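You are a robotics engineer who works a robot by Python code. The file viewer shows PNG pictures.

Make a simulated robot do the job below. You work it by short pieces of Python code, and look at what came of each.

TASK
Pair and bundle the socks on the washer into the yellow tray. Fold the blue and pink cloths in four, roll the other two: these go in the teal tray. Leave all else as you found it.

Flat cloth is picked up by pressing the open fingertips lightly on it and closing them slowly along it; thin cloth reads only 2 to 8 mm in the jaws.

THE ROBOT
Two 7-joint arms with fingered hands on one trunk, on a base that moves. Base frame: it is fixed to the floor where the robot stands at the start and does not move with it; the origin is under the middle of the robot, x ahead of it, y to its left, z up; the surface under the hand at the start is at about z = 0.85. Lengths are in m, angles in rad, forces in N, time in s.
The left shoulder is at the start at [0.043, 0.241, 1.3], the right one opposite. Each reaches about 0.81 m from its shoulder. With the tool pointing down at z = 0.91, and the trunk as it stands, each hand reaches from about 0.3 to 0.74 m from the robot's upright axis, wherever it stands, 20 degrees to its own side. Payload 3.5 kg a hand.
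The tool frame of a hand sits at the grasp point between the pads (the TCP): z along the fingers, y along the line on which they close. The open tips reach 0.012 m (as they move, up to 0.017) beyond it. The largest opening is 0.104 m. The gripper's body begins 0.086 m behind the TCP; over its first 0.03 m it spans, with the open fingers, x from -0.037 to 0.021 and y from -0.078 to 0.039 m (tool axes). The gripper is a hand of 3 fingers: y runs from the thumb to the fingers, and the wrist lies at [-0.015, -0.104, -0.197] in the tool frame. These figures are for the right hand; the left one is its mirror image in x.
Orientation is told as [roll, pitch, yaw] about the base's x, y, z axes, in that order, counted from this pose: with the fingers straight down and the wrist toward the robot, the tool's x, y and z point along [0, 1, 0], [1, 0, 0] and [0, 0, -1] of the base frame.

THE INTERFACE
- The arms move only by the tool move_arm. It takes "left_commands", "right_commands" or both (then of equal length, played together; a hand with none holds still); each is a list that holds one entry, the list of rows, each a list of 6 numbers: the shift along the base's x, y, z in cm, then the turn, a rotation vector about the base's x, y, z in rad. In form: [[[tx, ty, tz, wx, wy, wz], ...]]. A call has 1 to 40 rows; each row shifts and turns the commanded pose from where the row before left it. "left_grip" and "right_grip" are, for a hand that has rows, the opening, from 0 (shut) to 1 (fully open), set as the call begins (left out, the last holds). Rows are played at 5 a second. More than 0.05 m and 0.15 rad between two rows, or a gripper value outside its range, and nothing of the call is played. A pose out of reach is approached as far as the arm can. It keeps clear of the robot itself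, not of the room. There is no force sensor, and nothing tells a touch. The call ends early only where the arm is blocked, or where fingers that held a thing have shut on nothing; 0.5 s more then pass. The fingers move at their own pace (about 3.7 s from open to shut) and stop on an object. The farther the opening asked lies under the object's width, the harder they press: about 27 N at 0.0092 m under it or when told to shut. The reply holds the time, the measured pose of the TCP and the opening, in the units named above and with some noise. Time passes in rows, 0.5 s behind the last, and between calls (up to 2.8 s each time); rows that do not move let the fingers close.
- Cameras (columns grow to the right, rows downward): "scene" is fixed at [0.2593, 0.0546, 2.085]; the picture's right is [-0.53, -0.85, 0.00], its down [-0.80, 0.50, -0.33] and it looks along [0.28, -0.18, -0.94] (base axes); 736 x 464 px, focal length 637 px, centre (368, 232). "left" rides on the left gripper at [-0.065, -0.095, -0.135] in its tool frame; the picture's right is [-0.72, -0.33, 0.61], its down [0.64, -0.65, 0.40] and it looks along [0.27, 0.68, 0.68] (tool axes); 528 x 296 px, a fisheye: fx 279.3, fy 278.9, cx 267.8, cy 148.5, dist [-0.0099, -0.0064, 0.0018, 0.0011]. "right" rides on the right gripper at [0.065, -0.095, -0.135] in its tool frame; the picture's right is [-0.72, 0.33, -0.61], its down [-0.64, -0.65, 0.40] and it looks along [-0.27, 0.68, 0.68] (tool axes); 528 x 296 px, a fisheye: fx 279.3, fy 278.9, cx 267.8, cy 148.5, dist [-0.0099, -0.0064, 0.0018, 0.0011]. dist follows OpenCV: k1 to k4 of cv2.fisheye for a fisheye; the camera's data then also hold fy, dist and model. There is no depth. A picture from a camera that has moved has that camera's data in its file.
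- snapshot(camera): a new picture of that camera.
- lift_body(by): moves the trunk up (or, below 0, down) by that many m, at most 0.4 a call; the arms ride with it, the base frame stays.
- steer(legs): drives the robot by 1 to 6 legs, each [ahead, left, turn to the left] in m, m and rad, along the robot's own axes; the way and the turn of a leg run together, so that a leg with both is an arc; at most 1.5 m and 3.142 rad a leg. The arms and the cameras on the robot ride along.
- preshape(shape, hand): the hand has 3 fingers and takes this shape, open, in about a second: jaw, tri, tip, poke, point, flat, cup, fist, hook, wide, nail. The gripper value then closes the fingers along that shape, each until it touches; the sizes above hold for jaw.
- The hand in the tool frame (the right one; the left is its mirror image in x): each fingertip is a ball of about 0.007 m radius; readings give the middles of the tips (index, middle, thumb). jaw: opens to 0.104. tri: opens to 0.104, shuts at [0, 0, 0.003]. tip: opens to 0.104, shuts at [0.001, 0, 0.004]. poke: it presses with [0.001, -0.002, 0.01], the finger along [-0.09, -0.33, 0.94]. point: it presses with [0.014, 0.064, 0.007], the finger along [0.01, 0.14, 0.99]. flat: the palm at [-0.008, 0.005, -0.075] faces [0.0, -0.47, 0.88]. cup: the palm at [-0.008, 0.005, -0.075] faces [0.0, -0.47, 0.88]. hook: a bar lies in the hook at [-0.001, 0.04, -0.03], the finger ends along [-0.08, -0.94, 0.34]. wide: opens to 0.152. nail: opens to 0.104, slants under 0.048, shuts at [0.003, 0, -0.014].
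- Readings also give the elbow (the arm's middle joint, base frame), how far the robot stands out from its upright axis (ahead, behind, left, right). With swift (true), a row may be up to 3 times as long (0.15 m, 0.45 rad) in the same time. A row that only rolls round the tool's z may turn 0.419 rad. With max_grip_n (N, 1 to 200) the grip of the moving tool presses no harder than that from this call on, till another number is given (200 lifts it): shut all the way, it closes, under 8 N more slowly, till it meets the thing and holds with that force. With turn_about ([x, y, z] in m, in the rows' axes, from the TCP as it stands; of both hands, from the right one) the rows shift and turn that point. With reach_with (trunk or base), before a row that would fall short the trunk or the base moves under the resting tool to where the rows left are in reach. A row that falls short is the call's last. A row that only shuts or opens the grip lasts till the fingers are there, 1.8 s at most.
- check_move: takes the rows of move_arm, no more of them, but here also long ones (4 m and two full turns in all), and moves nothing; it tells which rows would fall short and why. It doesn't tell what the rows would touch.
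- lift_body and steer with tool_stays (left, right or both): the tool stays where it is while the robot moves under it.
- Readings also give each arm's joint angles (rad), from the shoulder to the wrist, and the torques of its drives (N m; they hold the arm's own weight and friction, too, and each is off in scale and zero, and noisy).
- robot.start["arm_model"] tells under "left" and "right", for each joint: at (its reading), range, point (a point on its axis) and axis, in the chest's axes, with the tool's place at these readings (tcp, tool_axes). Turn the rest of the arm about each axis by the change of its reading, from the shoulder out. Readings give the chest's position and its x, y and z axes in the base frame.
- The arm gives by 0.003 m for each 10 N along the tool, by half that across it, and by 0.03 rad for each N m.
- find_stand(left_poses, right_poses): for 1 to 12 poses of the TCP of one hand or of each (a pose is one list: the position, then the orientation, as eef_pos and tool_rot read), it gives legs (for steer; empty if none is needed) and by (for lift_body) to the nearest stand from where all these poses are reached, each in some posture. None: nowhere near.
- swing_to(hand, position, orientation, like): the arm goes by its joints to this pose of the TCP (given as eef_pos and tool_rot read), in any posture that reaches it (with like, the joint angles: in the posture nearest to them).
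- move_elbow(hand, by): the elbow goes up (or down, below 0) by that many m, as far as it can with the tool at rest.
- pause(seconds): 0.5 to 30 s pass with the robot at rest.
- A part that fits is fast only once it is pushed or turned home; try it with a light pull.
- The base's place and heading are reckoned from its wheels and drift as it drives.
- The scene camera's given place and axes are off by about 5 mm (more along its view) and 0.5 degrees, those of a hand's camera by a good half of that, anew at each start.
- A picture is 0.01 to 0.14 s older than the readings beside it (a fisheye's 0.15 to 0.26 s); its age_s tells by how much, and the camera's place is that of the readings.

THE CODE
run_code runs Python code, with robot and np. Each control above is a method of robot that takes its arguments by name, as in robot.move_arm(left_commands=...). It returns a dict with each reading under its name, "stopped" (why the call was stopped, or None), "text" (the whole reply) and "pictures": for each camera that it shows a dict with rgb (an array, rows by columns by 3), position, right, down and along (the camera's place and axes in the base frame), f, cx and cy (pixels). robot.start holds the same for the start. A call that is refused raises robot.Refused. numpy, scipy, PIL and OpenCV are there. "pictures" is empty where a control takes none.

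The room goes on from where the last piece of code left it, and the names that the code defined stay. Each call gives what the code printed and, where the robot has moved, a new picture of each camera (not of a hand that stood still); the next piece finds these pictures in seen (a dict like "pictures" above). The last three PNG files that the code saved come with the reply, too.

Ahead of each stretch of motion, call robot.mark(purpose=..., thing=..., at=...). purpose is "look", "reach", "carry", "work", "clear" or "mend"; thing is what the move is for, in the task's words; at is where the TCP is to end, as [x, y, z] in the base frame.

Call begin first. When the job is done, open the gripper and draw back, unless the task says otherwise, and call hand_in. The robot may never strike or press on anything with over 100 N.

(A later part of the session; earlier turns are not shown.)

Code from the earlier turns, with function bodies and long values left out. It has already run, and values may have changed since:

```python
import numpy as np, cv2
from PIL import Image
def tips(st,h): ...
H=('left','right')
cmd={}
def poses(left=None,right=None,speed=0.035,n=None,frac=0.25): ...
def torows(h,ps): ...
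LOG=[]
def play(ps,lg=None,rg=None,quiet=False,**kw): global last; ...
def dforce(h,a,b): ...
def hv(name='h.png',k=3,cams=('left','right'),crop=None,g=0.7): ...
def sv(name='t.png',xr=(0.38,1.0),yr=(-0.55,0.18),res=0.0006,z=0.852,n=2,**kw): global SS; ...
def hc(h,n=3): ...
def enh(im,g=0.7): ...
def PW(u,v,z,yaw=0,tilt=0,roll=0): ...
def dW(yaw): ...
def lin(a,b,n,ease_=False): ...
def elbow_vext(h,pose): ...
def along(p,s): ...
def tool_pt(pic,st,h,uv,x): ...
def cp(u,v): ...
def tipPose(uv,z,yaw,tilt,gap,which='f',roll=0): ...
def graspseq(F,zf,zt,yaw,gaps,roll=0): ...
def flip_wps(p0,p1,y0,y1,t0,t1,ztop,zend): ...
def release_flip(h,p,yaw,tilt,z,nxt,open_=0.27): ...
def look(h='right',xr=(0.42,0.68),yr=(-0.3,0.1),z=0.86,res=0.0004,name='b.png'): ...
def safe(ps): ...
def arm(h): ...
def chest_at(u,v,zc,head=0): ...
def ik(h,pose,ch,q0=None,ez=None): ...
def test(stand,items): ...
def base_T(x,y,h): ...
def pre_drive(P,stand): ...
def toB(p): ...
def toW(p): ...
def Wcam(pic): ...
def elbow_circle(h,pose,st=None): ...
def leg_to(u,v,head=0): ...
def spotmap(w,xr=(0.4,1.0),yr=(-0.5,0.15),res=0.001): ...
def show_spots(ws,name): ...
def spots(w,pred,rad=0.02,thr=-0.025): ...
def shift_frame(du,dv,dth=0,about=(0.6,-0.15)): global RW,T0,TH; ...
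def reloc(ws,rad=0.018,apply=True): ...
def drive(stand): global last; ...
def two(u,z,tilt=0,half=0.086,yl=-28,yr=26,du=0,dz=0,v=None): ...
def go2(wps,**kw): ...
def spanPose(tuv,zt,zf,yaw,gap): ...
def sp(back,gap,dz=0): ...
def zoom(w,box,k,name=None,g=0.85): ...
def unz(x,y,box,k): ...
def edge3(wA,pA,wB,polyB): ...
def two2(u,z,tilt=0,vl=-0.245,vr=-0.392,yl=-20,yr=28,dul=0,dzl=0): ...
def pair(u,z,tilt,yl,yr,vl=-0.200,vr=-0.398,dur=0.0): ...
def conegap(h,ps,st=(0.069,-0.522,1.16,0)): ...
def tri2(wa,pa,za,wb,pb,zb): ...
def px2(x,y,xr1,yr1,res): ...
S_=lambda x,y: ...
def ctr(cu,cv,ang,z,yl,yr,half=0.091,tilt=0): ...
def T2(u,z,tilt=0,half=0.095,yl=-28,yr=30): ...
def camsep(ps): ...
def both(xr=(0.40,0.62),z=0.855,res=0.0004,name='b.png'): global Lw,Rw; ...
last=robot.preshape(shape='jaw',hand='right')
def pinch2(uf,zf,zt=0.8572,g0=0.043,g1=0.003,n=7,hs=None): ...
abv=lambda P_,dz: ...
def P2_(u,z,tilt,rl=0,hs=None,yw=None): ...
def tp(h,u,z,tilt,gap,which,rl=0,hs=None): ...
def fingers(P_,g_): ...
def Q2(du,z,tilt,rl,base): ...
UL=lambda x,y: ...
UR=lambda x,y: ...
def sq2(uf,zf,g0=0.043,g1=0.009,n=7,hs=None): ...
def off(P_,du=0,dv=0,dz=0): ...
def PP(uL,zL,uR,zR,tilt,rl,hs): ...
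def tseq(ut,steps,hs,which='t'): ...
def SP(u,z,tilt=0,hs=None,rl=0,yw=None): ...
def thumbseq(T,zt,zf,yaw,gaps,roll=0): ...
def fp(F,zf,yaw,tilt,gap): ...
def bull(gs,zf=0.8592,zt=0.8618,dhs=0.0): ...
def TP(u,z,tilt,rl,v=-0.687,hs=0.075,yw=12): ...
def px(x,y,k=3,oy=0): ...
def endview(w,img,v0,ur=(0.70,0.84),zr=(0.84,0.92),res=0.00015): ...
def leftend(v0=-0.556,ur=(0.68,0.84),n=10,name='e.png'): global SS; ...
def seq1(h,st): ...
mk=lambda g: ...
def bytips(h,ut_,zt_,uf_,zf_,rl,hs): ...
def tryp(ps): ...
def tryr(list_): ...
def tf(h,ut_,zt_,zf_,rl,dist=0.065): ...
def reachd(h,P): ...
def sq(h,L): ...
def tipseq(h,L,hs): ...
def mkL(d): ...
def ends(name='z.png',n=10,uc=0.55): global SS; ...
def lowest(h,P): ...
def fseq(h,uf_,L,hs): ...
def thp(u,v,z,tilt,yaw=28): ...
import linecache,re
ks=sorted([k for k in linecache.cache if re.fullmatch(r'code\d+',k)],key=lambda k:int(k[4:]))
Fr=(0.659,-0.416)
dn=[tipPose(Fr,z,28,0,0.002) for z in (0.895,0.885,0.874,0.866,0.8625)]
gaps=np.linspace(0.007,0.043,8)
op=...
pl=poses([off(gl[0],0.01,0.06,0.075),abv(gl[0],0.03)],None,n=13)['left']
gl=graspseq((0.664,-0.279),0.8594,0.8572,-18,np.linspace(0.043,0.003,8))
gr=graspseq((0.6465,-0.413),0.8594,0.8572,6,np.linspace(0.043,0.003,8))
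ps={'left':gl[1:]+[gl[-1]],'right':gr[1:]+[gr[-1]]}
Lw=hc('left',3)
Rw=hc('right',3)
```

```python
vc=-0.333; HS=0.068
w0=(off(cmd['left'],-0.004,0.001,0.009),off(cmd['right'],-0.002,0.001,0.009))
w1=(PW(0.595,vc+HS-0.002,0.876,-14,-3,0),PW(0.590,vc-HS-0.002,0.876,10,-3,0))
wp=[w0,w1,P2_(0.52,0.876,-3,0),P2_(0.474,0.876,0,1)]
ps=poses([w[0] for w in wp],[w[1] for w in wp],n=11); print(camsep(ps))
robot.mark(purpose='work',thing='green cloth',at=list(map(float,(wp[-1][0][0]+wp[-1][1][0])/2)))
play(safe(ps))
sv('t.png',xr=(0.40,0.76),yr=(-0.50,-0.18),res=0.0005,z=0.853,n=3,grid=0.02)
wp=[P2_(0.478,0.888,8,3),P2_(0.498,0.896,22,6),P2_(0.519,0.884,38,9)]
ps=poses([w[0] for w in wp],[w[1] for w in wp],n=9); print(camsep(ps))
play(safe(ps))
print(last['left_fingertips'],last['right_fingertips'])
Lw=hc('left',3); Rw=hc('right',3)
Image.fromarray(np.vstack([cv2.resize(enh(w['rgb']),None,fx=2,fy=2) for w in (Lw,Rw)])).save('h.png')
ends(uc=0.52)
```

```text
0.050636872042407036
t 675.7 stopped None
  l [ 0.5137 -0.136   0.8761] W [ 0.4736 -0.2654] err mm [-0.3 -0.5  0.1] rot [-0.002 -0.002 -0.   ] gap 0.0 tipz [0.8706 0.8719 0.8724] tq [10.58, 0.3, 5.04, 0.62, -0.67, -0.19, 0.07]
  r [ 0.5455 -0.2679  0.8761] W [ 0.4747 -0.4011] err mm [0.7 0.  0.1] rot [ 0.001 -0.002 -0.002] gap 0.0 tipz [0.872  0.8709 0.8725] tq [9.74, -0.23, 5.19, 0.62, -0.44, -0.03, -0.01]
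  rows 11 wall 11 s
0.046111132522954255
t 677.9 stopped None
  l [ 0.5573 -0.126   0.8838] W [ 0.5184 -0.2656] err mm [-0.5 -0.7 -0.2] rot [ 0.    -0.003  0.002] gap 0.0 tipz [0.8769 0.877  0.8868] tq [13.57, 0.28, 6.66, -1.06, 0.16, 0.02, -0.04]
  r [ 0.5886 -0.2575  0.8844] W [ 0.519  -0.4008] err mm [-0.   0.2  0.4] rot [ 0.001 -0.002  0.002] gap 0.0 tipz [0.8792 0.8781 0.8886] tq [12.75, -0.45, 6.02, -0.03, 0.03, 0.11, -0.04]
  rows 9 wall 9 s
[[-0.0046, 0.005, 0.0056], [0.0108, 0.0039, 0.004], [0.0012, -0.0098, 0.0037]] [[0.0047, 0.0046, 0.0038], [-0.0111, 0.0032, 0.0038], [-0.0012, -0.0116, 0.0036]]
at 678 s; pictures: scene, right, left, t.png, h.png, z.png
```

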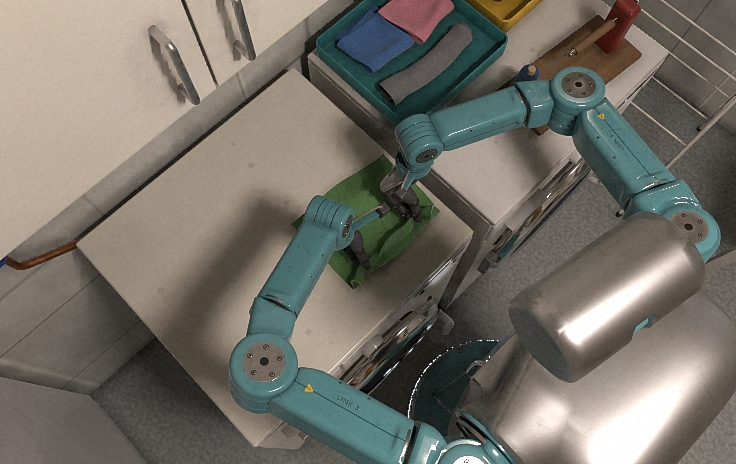

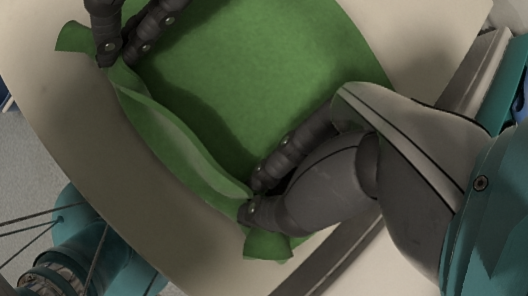

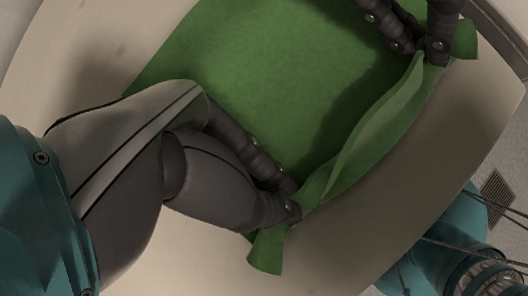

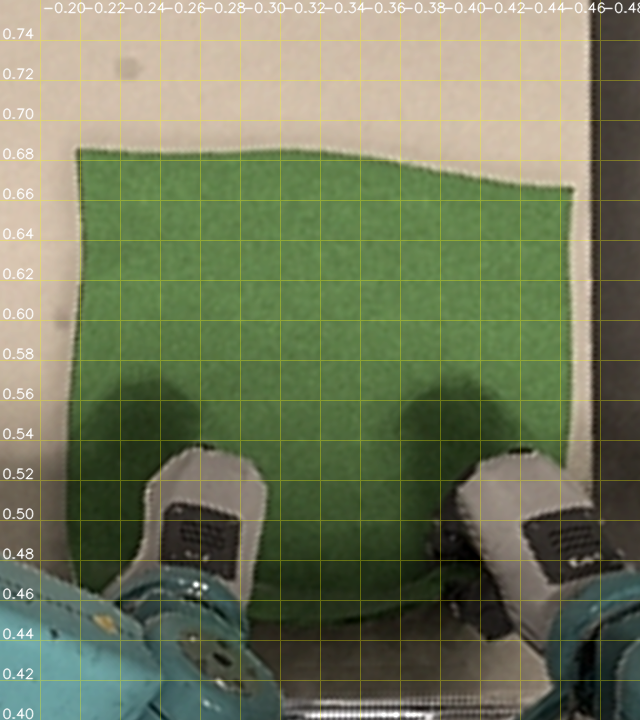

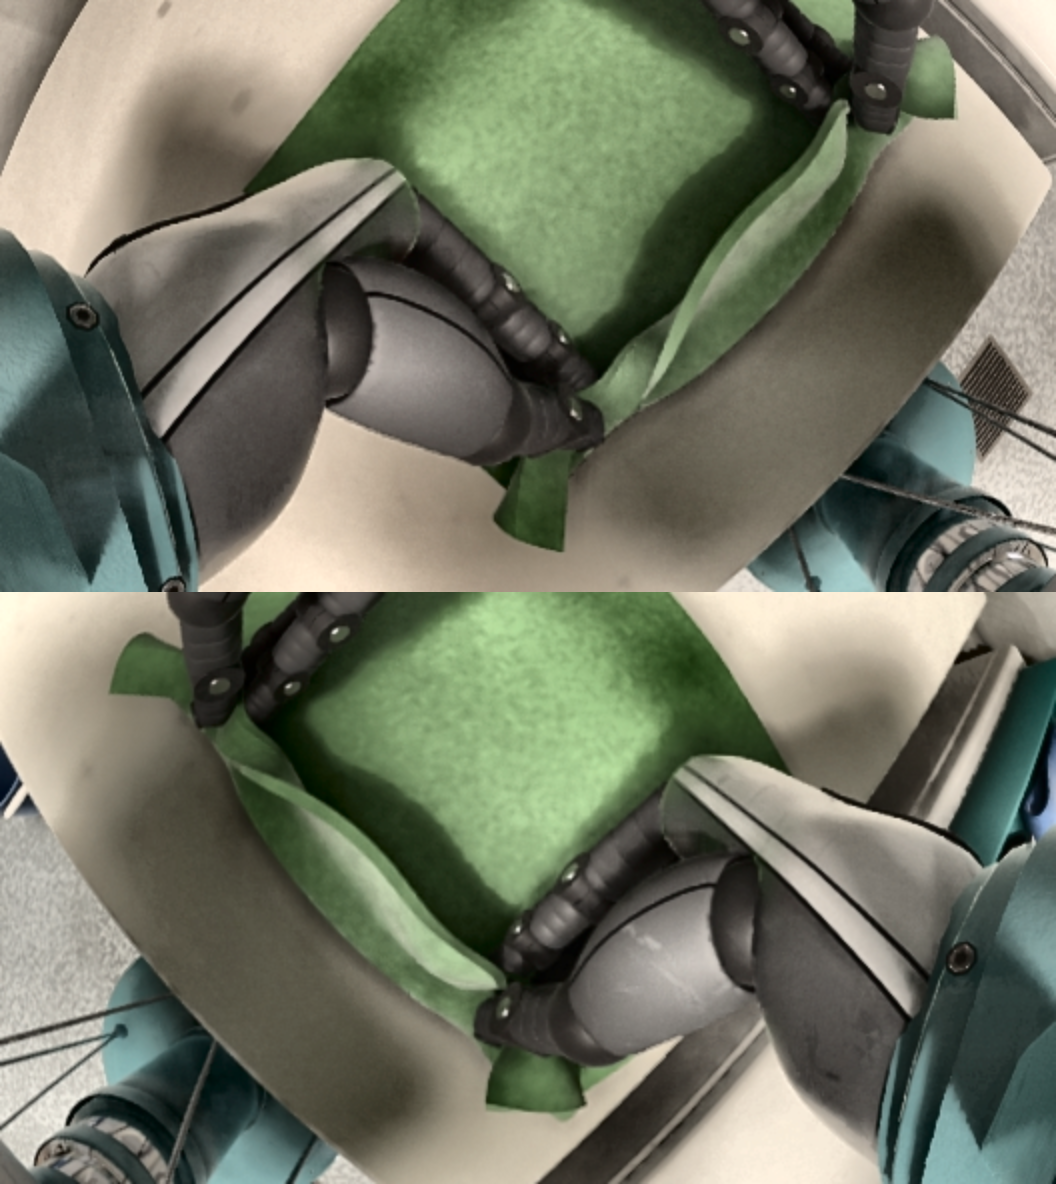

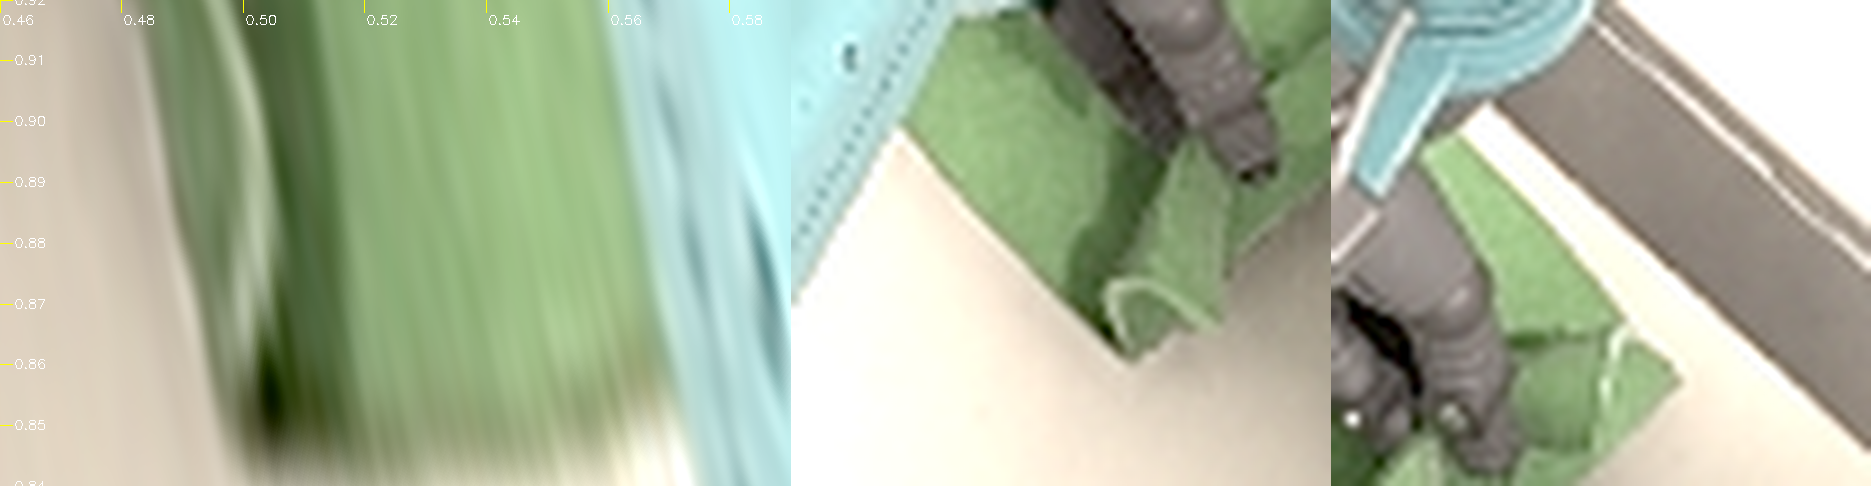

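```python
wp=[P2_(0.526,0.881,40,9),P2_(0.530,0.876,39,8)]
ps=poses([w[0] for w in wp],[w[1] for w in wp],n=3); play(safe(ps),quiet=True)
ut={h:toW(tips(last,h))[2][0] for h in H}; print(ut,{h:np.round(toW(tips(last,h)),4) for h in H})
st_=[(0.001,0.877,32,0.004,8),(0.002,0.874,24,0.009,6),(0.003,0.871,16,0.015,4),(0.004,0.868,8,0.021,2),(0.005,0.866,0,0.026,1),(0.005,0.865,-6,0.030,0),(0.005,0.865,-10,0.030,0)]
ps=tseq(ut,st_,0.070)
print([fingers(P_,s_[3]).round(3) for P_,s_ in zip(ps['left'],st_)],camsep(ps))
play(safe(ps),lg=0.29,rg=0.29,max_grip_n=20)
for h in H: print(np.round(toW(tips(last,h)),4))
both(xr=(0.46,0.62),z=0.862)
Image.fromarray(np.vstack([cv2.resize(enh(w['rgb']),None,fx=2,fy=2) for w in (Lw,Rw)])).save('h.png')
ends(uc=0.52)
```

```text
{'left': np.float64(0.5195593456799594), 'right': np.float64(0.5198399115293081)} {'left': array([[ 0.529 , -0.271 ,  0.8683],
       [ 0.5309, -0.2556,  0.8686],
       [ 0.5196, -0.2629,  0.8785]]), 'right': array([[ 0.5314, -0.3953,  0.8706],
       [ 0.5322, -0.4112,  0.8698],
       [ 0.5198, -0.4038,  0.8803]])}
[array([ 0.535, -0.266,  0.867]), array([ 0.542, -0.267,  0.865]), array([ 0.55 , -0.269,  0.863]), array([ 0.557, -0.27 ,  0.863]), array([ 0.564, -0.271,  0.866]), array([ 0.567, -0.272,  0.87 ]), array([ 0.567, -0.272,  0.873])] 0.046146134735196756
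t 681.0 stopped None
  l [ 0.5832 -0.122   0.8721] W [ 0.5445 -0.2676] err mm [-0.6 -0.3 -0.2] rot [-0.003  0.001  0.004] gap 0.0256 tipz [0.8724 0.8721 0.8673] tq [11.69, 0.17, 6.1, 0.03, -0.62, -0.11, 0.02]
  r [ 0.6142 -0.2493  0.8722] W [ 0.5458 -0.3986] err mm [ 0.4  0.1 -0.1] rot [ 0.004 -0.002 -0.002] gap 0.0316 tipz [0.8727 0.8719 0.8646] tq [10.26, 0.7, 5.46, 1.17, -0.71, -0.01, 0.02]
  rows 7 wall 9 s
[[ 0.5607 -0.2769  0.8724]
 [ 0.5667 -0.2611  0.8721]
 [ 0.5292 -0.2652  0.8673]]
[[ 0.5668 -0.3883  0.8727]
 [ 0.57   -0.4042  0.8719]
 [ 0.524  -0.403   0.8646]]
at 681 s; pictures: scene, right, left, b.png, h.png, z.png
```

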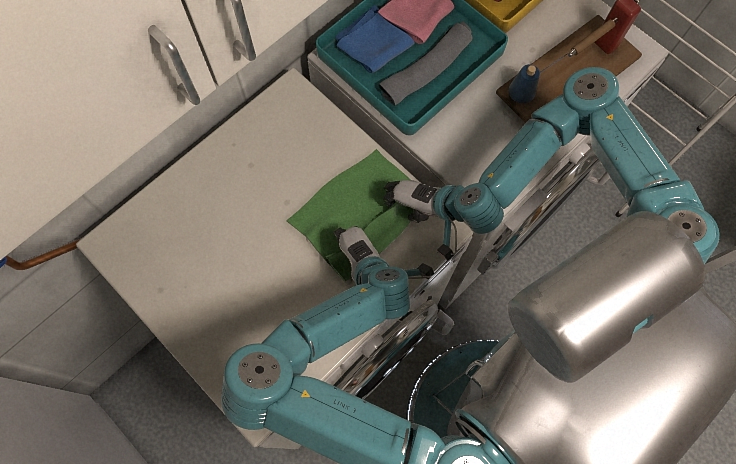

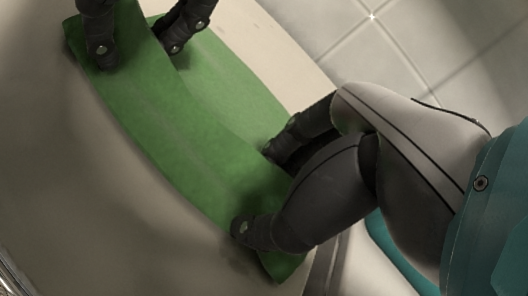

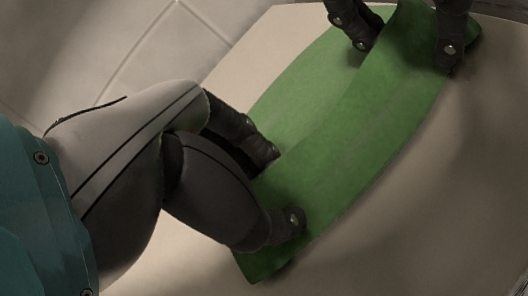

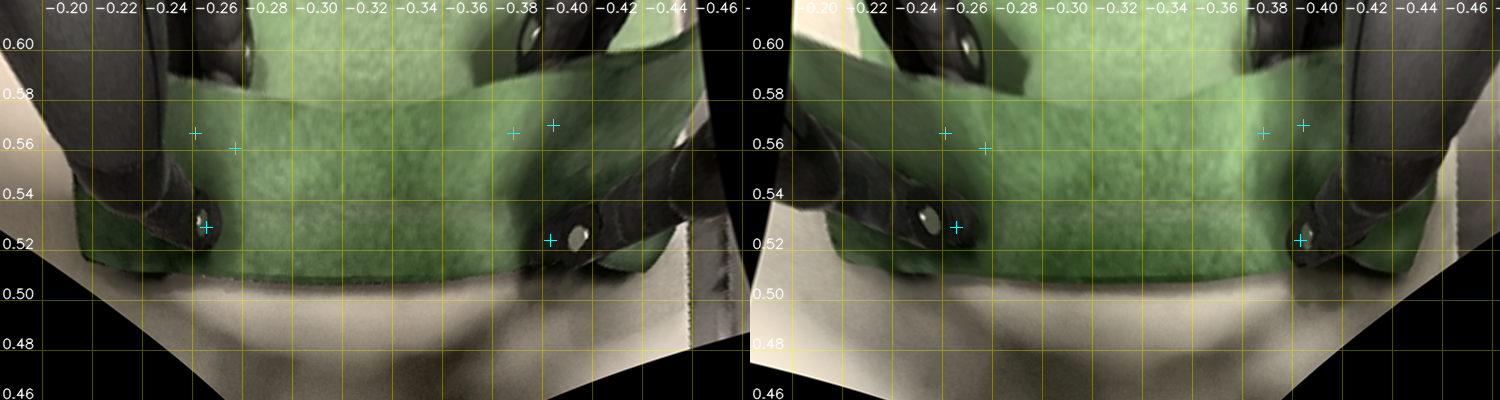

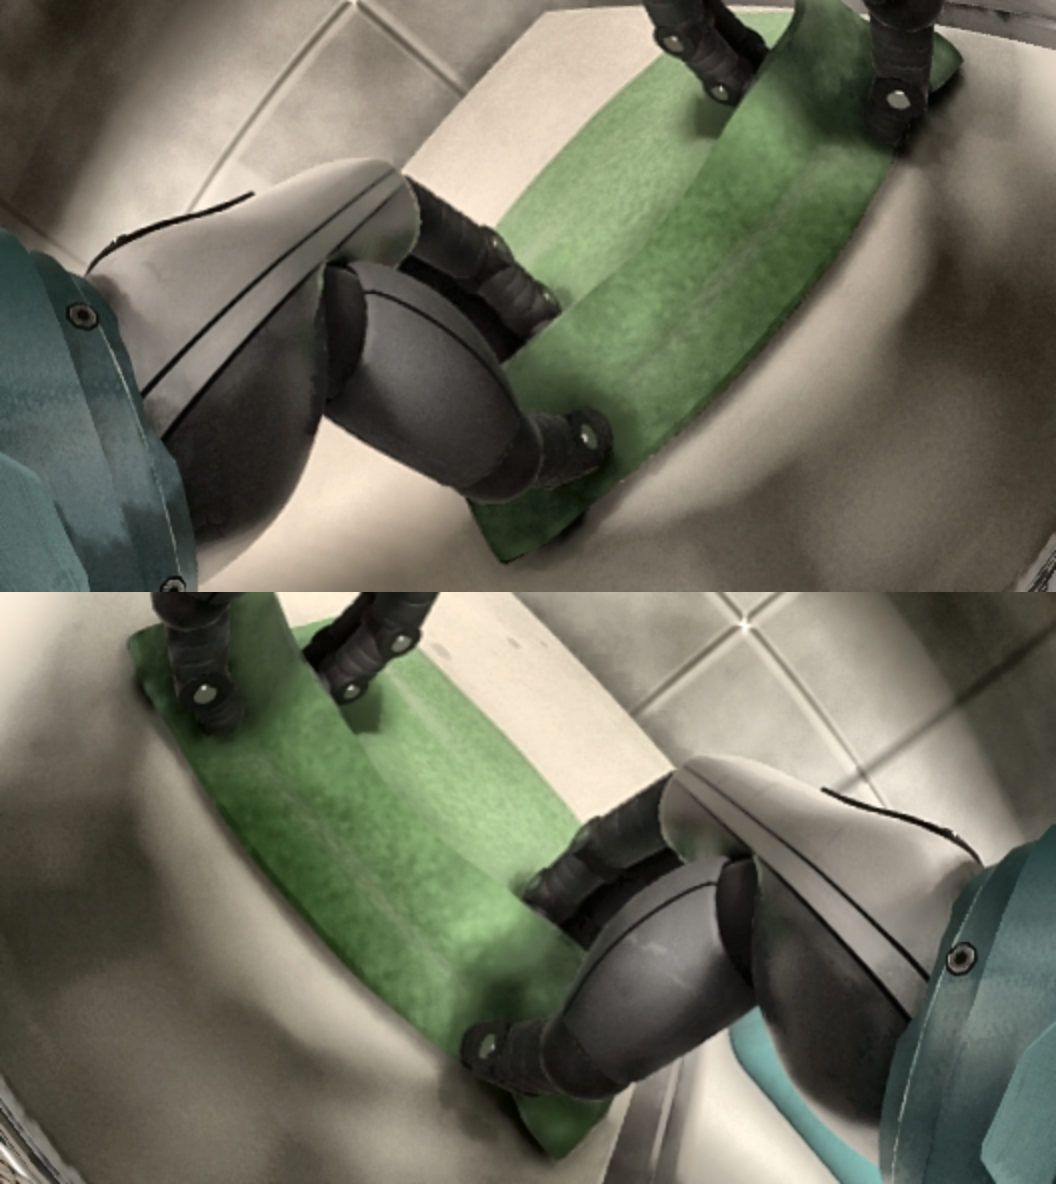

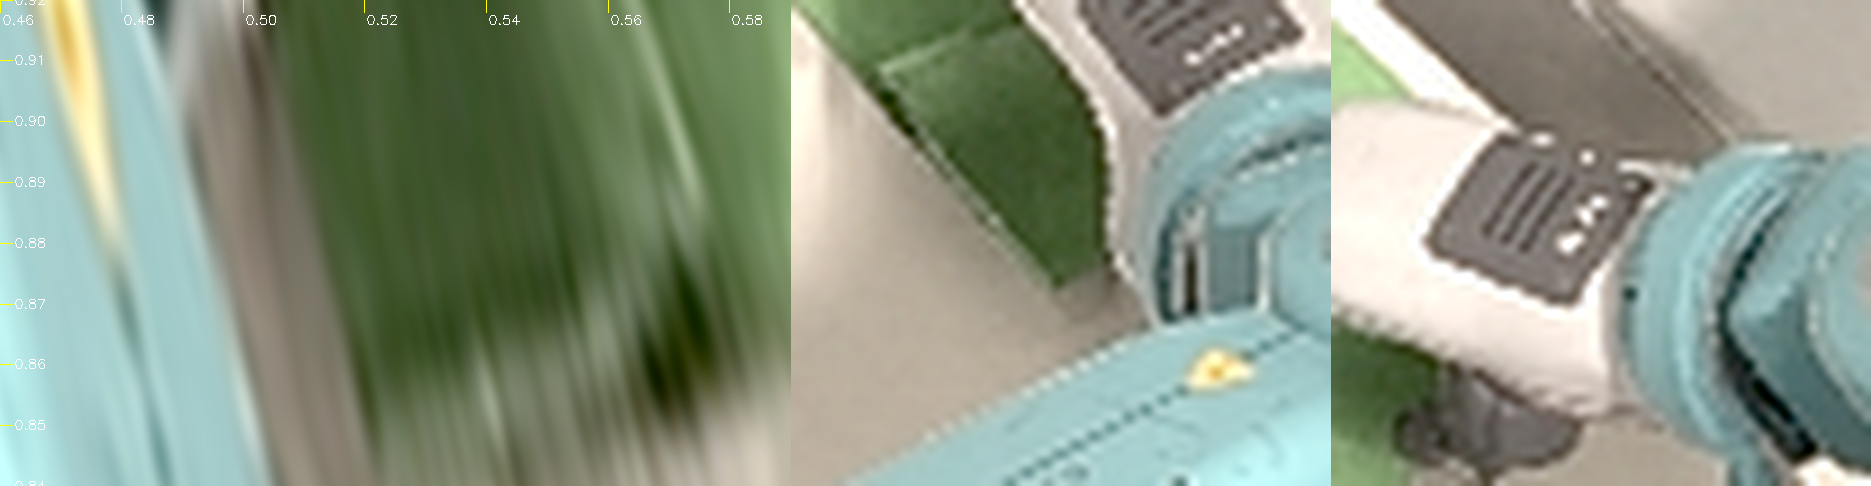

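```python
ps={}
for h in H:
    t_=toW(tips(last,h)); u0=t_[2,0]; uf=t_[:2,0].mean()
    if h=='left': u0=0.5255; uf=0.567
    g=uf-u0
    L=[]
    for k,(zt,zf) in enumerate(zip([0.8675,0.869,0.869,0.869,0.8685,0.867,0.864,0.861],[0.869,0.865,0.862,0.8608,0.8606,0.8606,0.8606,0.8606])):
        f_=0.5685+min(k,2)*0.0008
        L.append((f_-0.0435-0.0052*(k+1),zt,f_,zf,0))
    ps[h],g_,tl=tipseq(h,L,0.063); print(np.round(L,4),g_,tl)
print(camsep(ps),np.round(torows('left',ps['left'])[0],3),np.round(torows('right',ps['right'])[0],3))
```

```text
[[0.5198 0.8675 0.5685 0.869  0.    ]
 [0.5154 0.869  0.5693 0.865  0.    ]
 [0.511  0.869  0.5701 0.862  0.    ]
 [0.5058 0.869  0.5701 0.8608 0.    ]
 [0.5006 0.8685 0.5701 0.8606 0.    ]
 [0.4954 0.867  0.5701 0.8606 0.    ]
 [0.4902 0.864  0.5701 0.8606 0.    ]
 [0.485  0.861  0.5701 0.8606 0.    ]] 0.07300210414586396 [np.float64(-1.7), np.float64(4.2), np.float64(6.6), np.float64(7.1), np.float64(6.3), np.float64(4.8), np.float64(2.4), np.float64(0.3)]
[[0.5198 0.8675 0.5685 0.869  0.    ]
 [0.5154 0.869  0.5693 0.865  0.    ]
 [0.511  0.869  0.5701 0.862  0.    ]
 [0.5058 0.869  0.5701 0.8608 0.    ]
 [0.5006 0.8685 0.5701 0.8606 0.    ]
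 [0.4954 0.867  0.5701 0.8606 0.    ]
 [0.4902 0.864  0.5701 0.8606 0.    ]
 [0.485  0.861  0.5701 0.8606 0.    ]] 0.07300210414586396 [np.float64(-1.7), np.float64(4.2), np.float64(6.6), np.float64(7.1), np.float64(6.3), np.float64(4.8), np.float64(2.4), np.float64(0.3)]
0.04401571424621103 [-0.167  0.226 -0.052 -0.003  0.144 -0.   ] [-0.077 -0.282 -0.052 -0.061  0.131  0.   ]
at 681 s; pictures: none, as the robot has not moved
```

```python
robot.mark(purpose='work',thing='green cloth',at=list(map(float,(ps['left'][-1][0]+ps['right'][-1][0])/2)))
play(safe(ps),lg=0.072/0.104,rg=0.072/0.104)
for h in H: print(np.round(toW(tips(last,h)),4))
both(xr=(0.46,0.62),z=0.860)
Image.fromarray(np.vstack([cv2.resize(enh(w['rgb']),None,fx=2,fy=2) for w in (Lw,Rw)])).save('h.png')
ends(uc=0.52)
```

```text
t 683.5 stopped None
  l [ 0.5651 -0.1203  0.8644] W [ 0.5272 -0.2618] err mm [-0.1 -0.9  0.1] rot [-0.005 -0.003  0.002] gap 0.0743 tipz [0.8603 0.8602 0.8613] tq [10.97, 0.1, 4.88, -0.22, -0.08, -0.16, -0.02]
  r [ 0.5984 -0.2589  0.8648] W [ 0.5282 -0.4044] err mm [0.5 0.8 0.5] rot [ 0.001 -0.002  0.002] gap 0.0715 tipz [0.8606 0.8608 0.8618] tq [9.91, 0.43, 4.94, 0.81, -0.29, -0.24, 0.03]
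  rows 8 wall 9 s
[[ 0.5677 -0.2765  0.8603]
 [ 0.5727 -0.26    0.8602]
 [ 0.4849 -0.2533  0.8613]]
[[ 0.5697 -0.3896  0.8606]
 [ 0.5726 -0.4068  0.8608]
 [ 0.485  -0.4138  0.8618]]
at 684 s; pictures: scene, right, left, b.png, h.png, z.png
```

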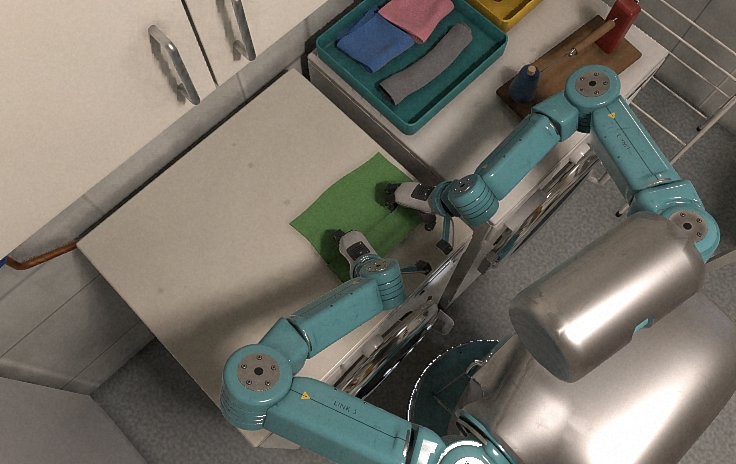

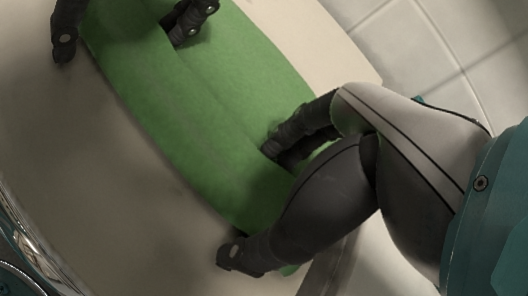

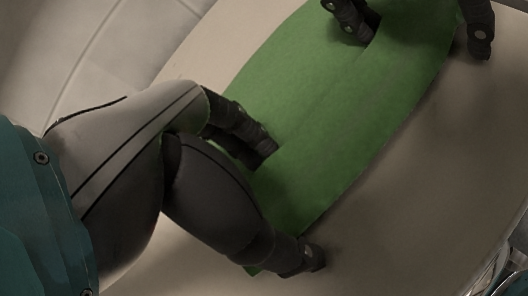

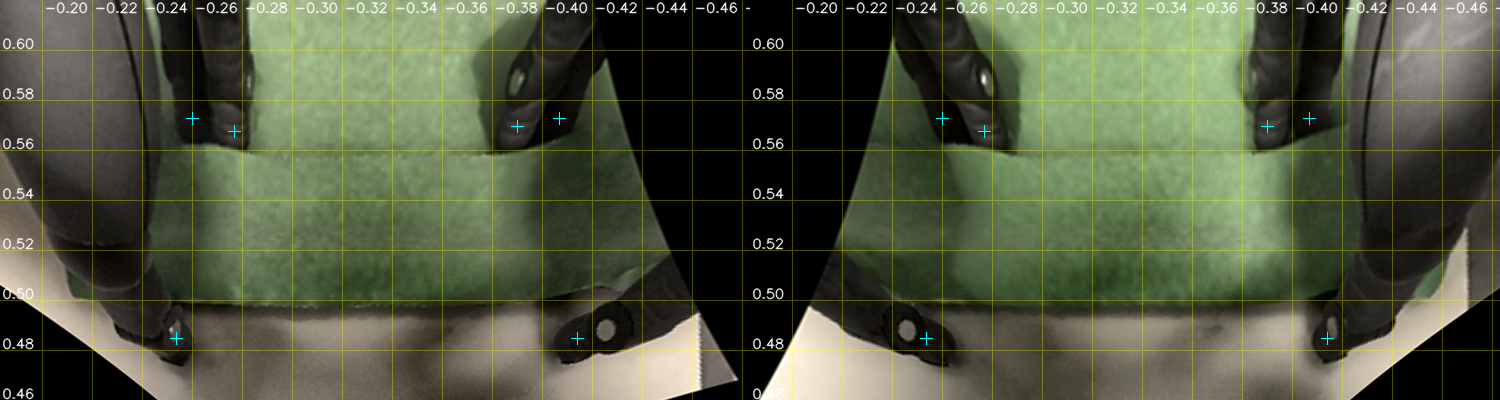

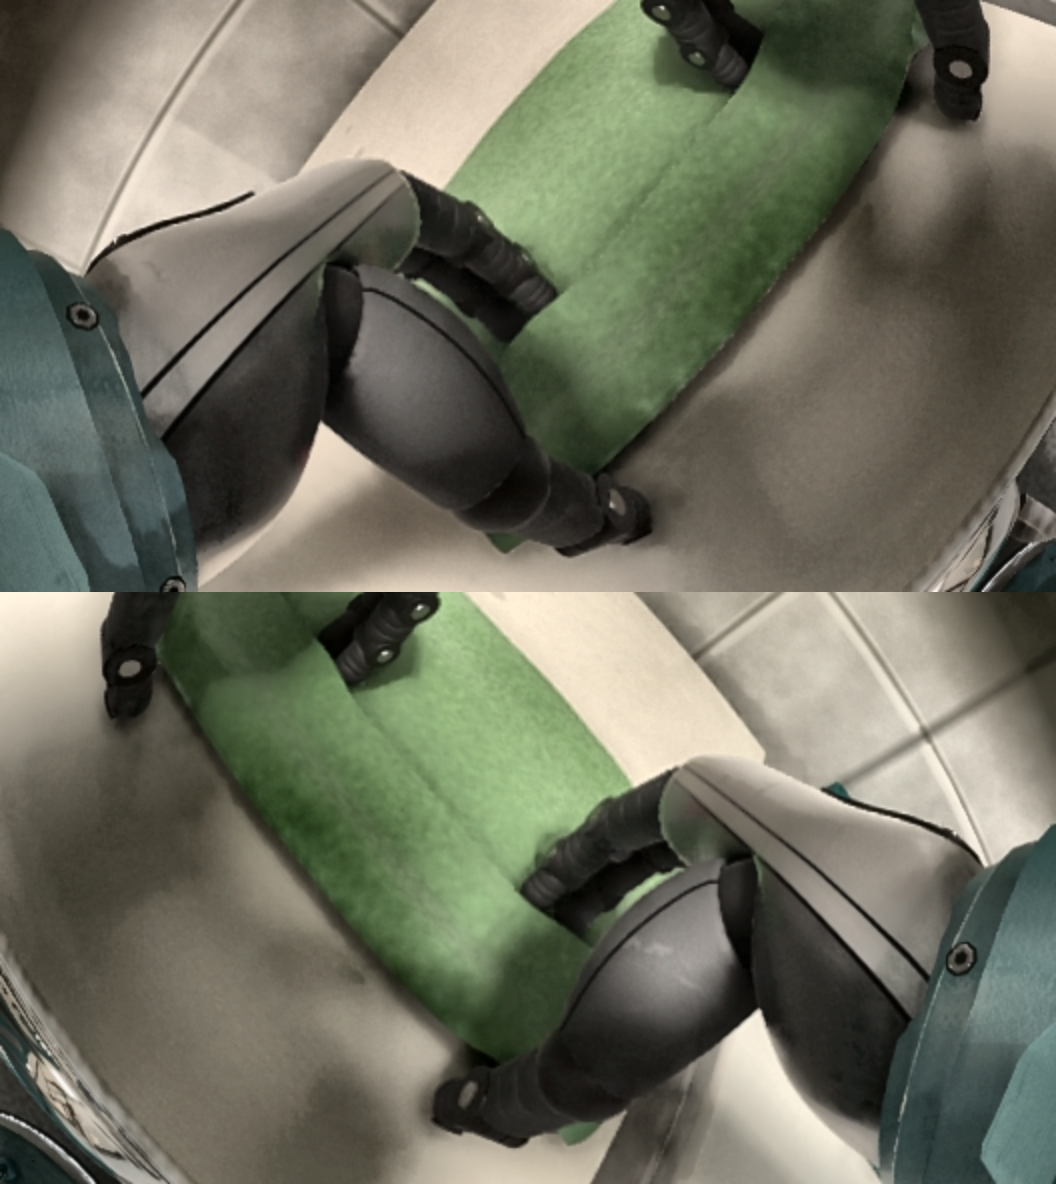

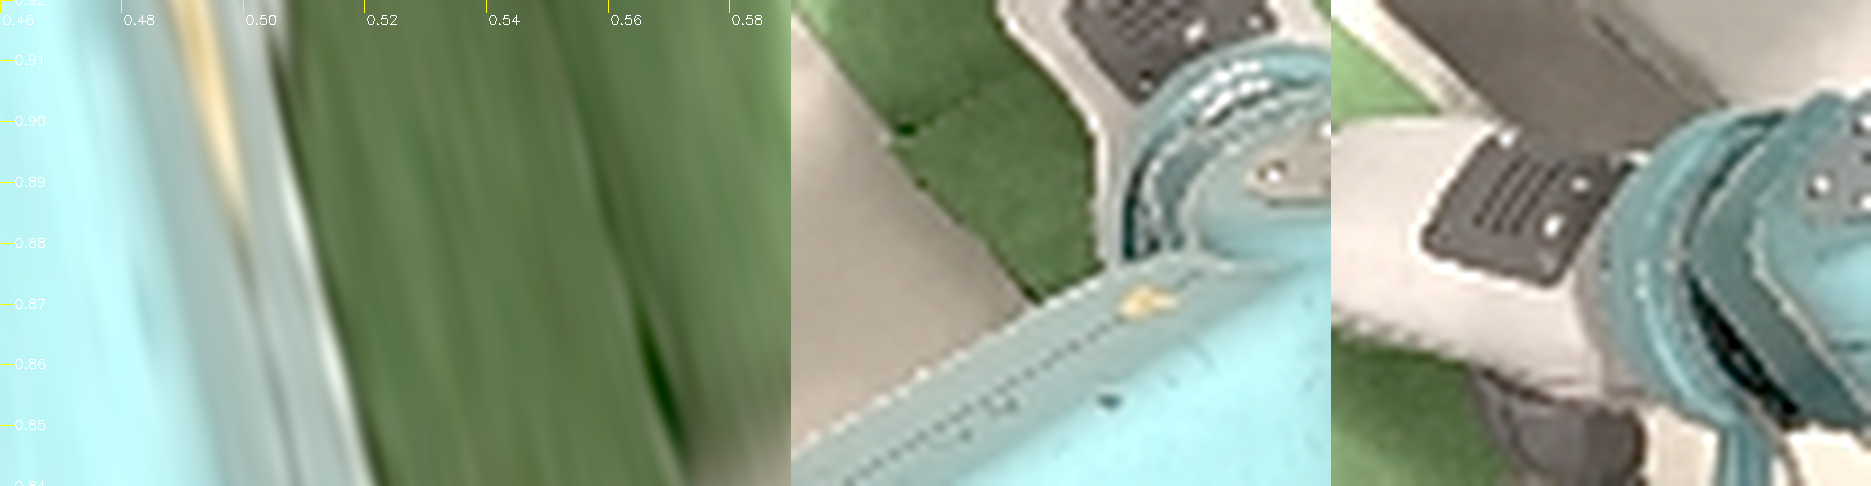

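```python
ps={}
for h in H:
    L=[]
    fs=np.array([0.5675,0.561,0.554,0.547,0.540,0.534,0.532]); ds=np.array([0.0815,0.076,0.071,0.0655,0.0625,0.0625,0.0625])
    for f_,d_ in zip(fs,ds): L.append((f_-d_,0.861,f_+(0.001 if h=='right' else 0),0.8618,0))
    ps[h],g_,tl=tipseq(h,L,0.0635)
print(g_,camsep(ps))
robot.mark(purpose='work',thing='green cloth',at=list(map(float,(ps['left'][-1][0]+ps['right'][-1][0])/2)))
play(safe(ps),lg=0.050/0.104,rg=0.050/0.104)
for h in H: print(np.round(toW(tips(last,h)),4))
both(xr=(0.44,0.60),z=0.860)
Image.fromarray(np.vstack([cv2.resize(enh(w['rgb']),None,fx=2,fy=2) for w in (Lw,Rw)])).save('h.png')
```

```text
0.05092355683455731 0.0534499752659534
t 685.4 stopped None
  l [ 0.5387 -0.1283  0.8652] W [ 0.4997 -0.2636] err mm [-0.8 -1.   0.3] rot [-0.002  0.002 -0.   ] gap 0.0274 tipz [0.863  0.8626 0.8631] tq [11.38, 0.26, 5.38, 0.07, -0.49, -0.05, 0.03]
  r [ 0.5722 -0.2634  0.8647] W [ 0.5017 -0.4028] err mm [ 0.4  0.6 -0.2] rot [0.001 0.002 0.002] gap 0.0281 tipz [0.862  0.8618 0.8613] tq [9.88, -0.24, 5.29, 1.01, -0.37, -0.06, 0.01]
  rows 7 wall 9 s
[[ 0.5168 -0.2736  0.863 ]
 [ 0.5212 -0.2568  0.8626]
 [ 0.4801 -0.2595  0.8631]]
[[ 0.5196 -0.3928  0.862 ]
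 [ 0.5251 -0.4093  0.8618]
 [ 0.482  -0.4071  0.8613]]
at 685 s; pictures: scene, right, left, b.png, h.png
```

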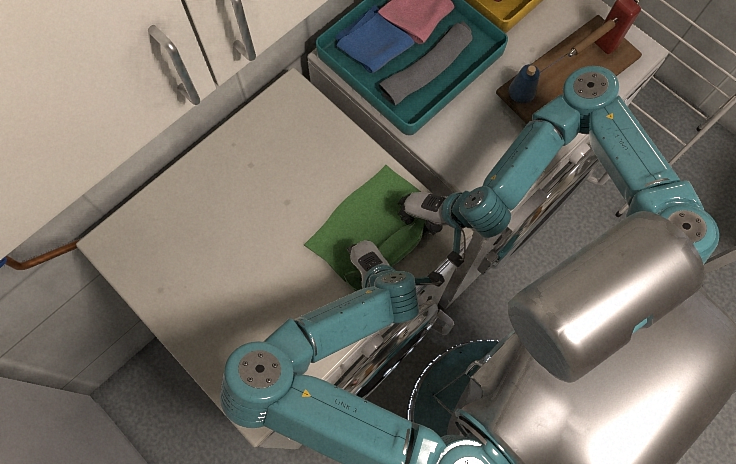

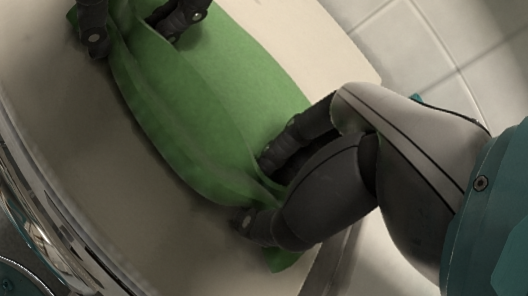

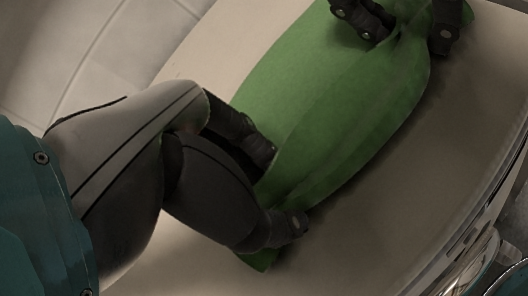

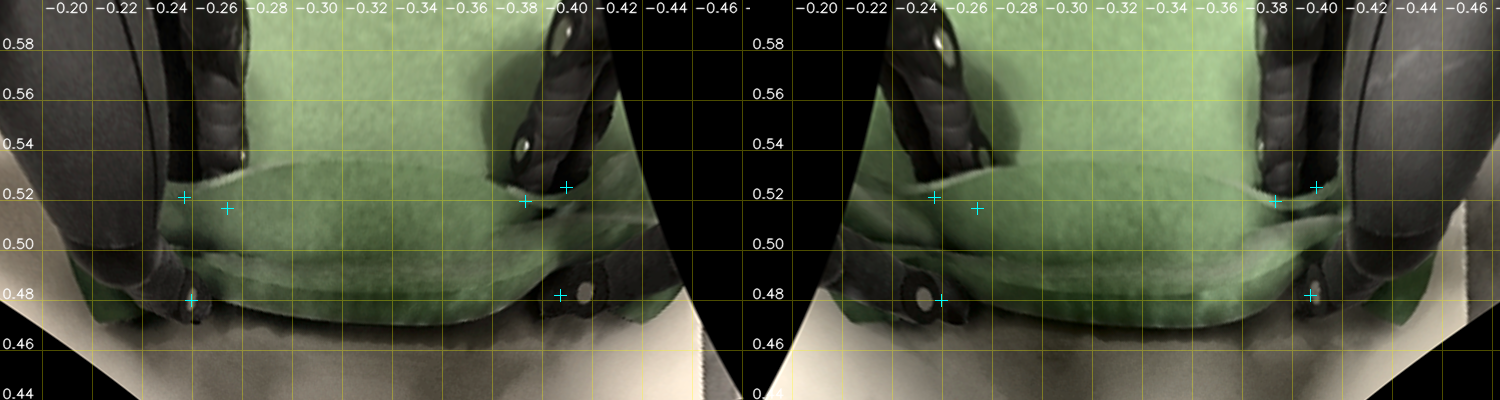

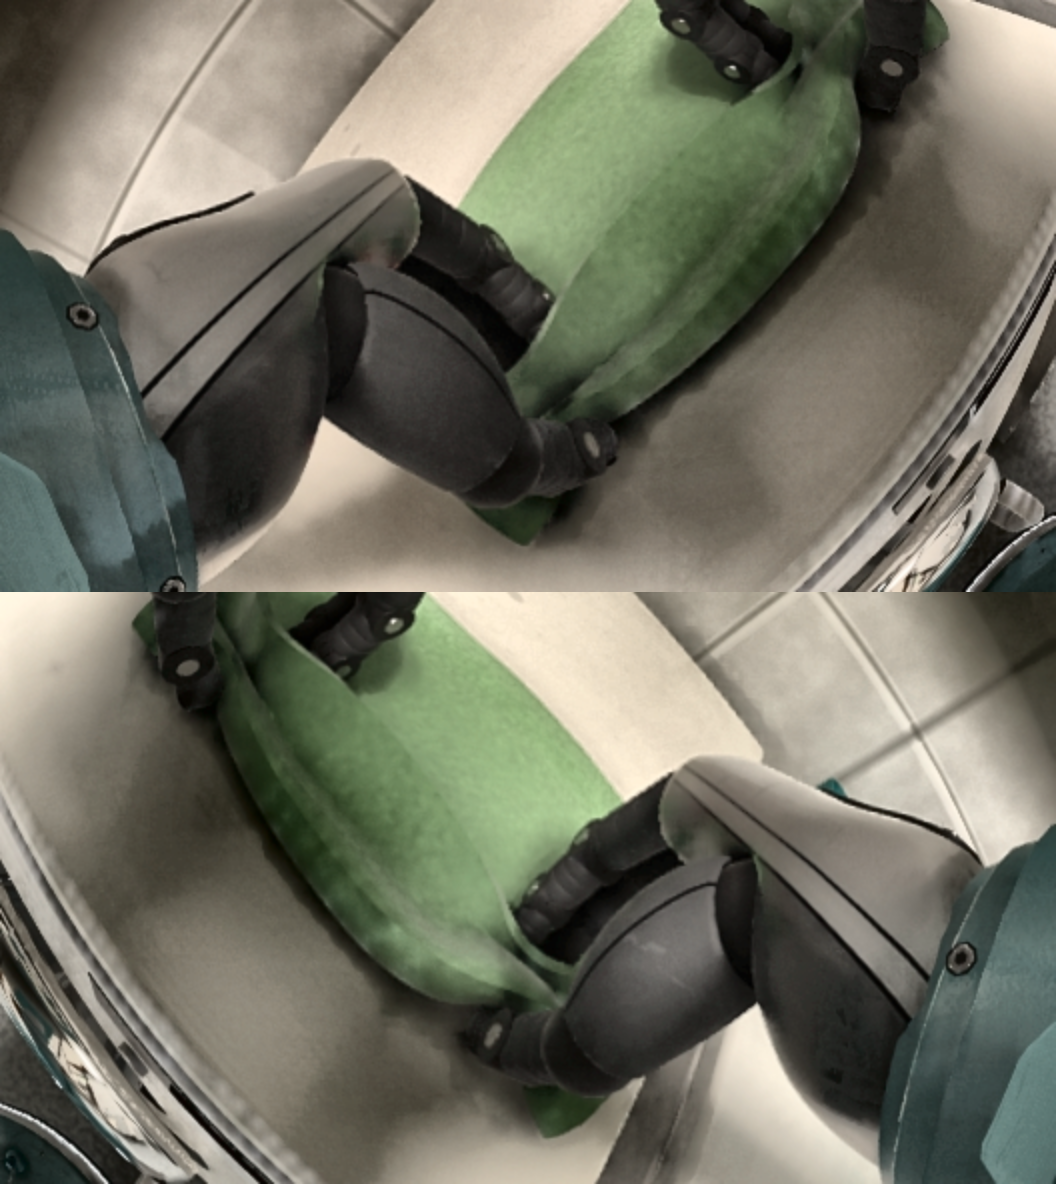

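```python
print(last['text'])
print([ (round(r['left_gripper'],4) if 'left_gripper' in r else None) for r in LOG[-5:]], list(last.keys()))
sv('t.png',xr=(0.40,0.72),yr=(-0.50,-0.18),res=0.0005,z=0.856,n=4,grid=0.02)
```

```text
time_s: 685.4
left_eef_pos: [0.5387, -0.1283, 0.8652]
left_tool_rot: [-0.002, -0.01, 0.019]
left_finger_gap: 0.0274
left_shape: jaw
left_fingertips: [[-0.0062, 0.0188, 0.0024], [0.0112, 0.0196, 0.0028], [-0.0001, -0.0201, 0.0019]]
left_joint angles: [1.878, 0.501, -2.091, 2.285, 0.66, -1.25, 1.852]
left_joint torques: [11.38, 0.26, 5.38, 0.07, -0.49, -0.05, 0.03]
left_elbow: [0.403, 0.137, 1.181]
right_eef_pos: [0.5722, -0.2634, 0.8647]
right_tool_rot: [0.002, -0.011, 0.44]
right_finger_gap: 0.0281
right_shape: jaw
right_fingertips: [[0.006, 0.0196, 0.0029], [-0.0113, 0.0215, 0.0031], [-0.0001, -0.0202, 0.0032]]
right_joint angles: [1.511, 0.572, -1.71, 2.258, 0.597, -1.466, 1.564]
right_joint torques: [9.88, -0.24, 5.29, 1.01, -0.37, -0.06, 0.01]
right_elbow: [0.557, -0.591, 1.091]
left joints allow a turn about the tool's z of: [1.047, -1.571]
right joints allow a turn about the tool's z of: [1.571, -1.047]
trunk travel left (down, up): [-0.254, 0.5]
robot x, y, heading: [0.1393, -0.2969, 0.232]
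stands out: [0.49, 0.24, 0.43, 0.44]
chest position: [0.1975, -0.2842, 1.1596]
chest axes: [[0.9602, 0.2235, -0.1676], [-0.2267, 0.974, 0.0], [0.1632, 0.038, 0.9859]]
[None, None, None, None, None] ['stopped', 'text', 'time_s', 'left_eef_pos', 'left_tool_rot', 'left_finger_gap', 'left_shape', 'left_fingertips', 'left_joint angles', 'left_joint torques', 'left_elbow', 'right_eef_pos', 'right_tool_rot', 'right_finger_gap', 'right_shape', 'right_fingertips', 'right_joint angles', 'right_joint torques', 'right_elbow', "left joints allow a turn about the tool's z of", "right joints allow a turn about the tool's z of", 'trunk travel left (down, up)', 'robot x, y, heading', 'stands out', 'chest position', 'chest axes', 'pictures']
at 685 s; pictures: t.png
```

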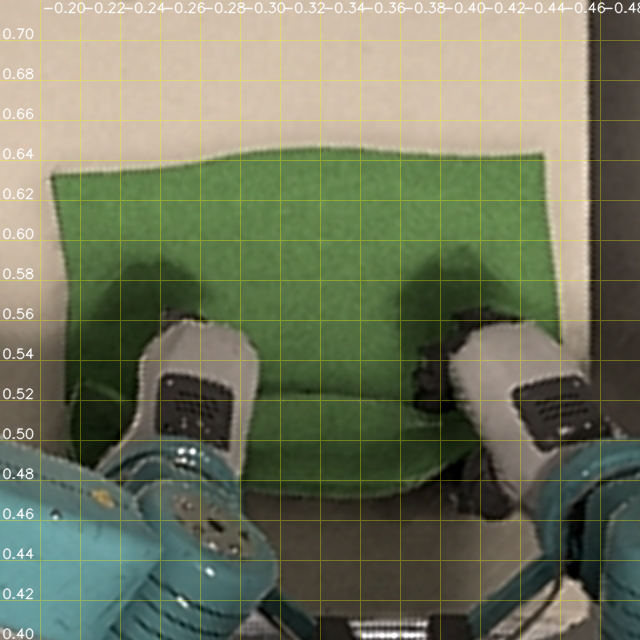

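```python
robot.mark(purpose='mend',thing='green cloth',at=list(map(float,toB([0.52,vc,0.887]))))
ps={}
for h in H:
    L=[(0.477,0.864,0.524,0.864,0),(0.478,0.870,0.529,0.867,0),(0.481,0.878,0.534,0.872,0),(0.487,0.885,0.539,0.878,0),(0.494,0.887,0.543,0.880,0),(0.497,0.887,0.545,0.880,0)]
    ps[h],g_,tl=tipseq(h,L,0.065)
print(g_,tl,camsep(ps))
play(safe(ps),lg=0.036/0.104,rg=0.036/0.104,max_grip_n=200)
for h in H: print(np.round(toW(tips(last,h)),4))
both(xr=(0.44,0.60),z=0.858)
Image.fromarray(np.vstack([cv2.resize(enh(w['rgb']),None,fx=2,fy=2) for w in (Lw,Rw)])).save('h.png')
sv('t.png',xr=(0.40,0.72),yr=(-0.50,-0.18),res=0.0005,z=0.856,n=4,grid=0.02)
```

```text
0.035569097152947 [np.float64(0.0), np.float64(3.3), np.float64(6.3), np.float64(7.5), np.float64(8.0), np.float64(8.1)] 0.04401796783950344
t 687.1 stopped None
  l [ 0.5592 -0.124   0.8867] W [ 0.5207 -0.2641] err mm [-0.6 -1.2 -0.3] rot [ 0.    -0.004  0.002] gap 0.0351 tipz [0.879  0.8794 0.887 ] tq [12.29, 0.27, 6.02, -0.37, -0.52, 0.04, -0.01]
  r [ 0.5919 -0.2582  0.8875] W [ 0.5221 -0.4022] err mm [0.4 0.9 0.5] rot [ 0.003 -0.002  0.002] gap 0.0363 tipz [0.8797 0.8802 0.888 ] tq [11.25, -0.1, 5.78, 0.57, -0.5, 0.01, 0.05]
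  rows 6 wall 7 s
[[ 0.5436 -0.2749  0.879 ]
 [ 0.5463 -0.2584  0.8794]
 [ 0.4945 -0.2592  0.887 ]]
[[ 0.5444 -0.3903  0.8797]
 [ 0.5481 -0.4081  0.8802]
 [ 0.4961 -0.4073  0.888 ]]
at 687 s; pictures: scene, right, left, b.png, h.png, t.png
```

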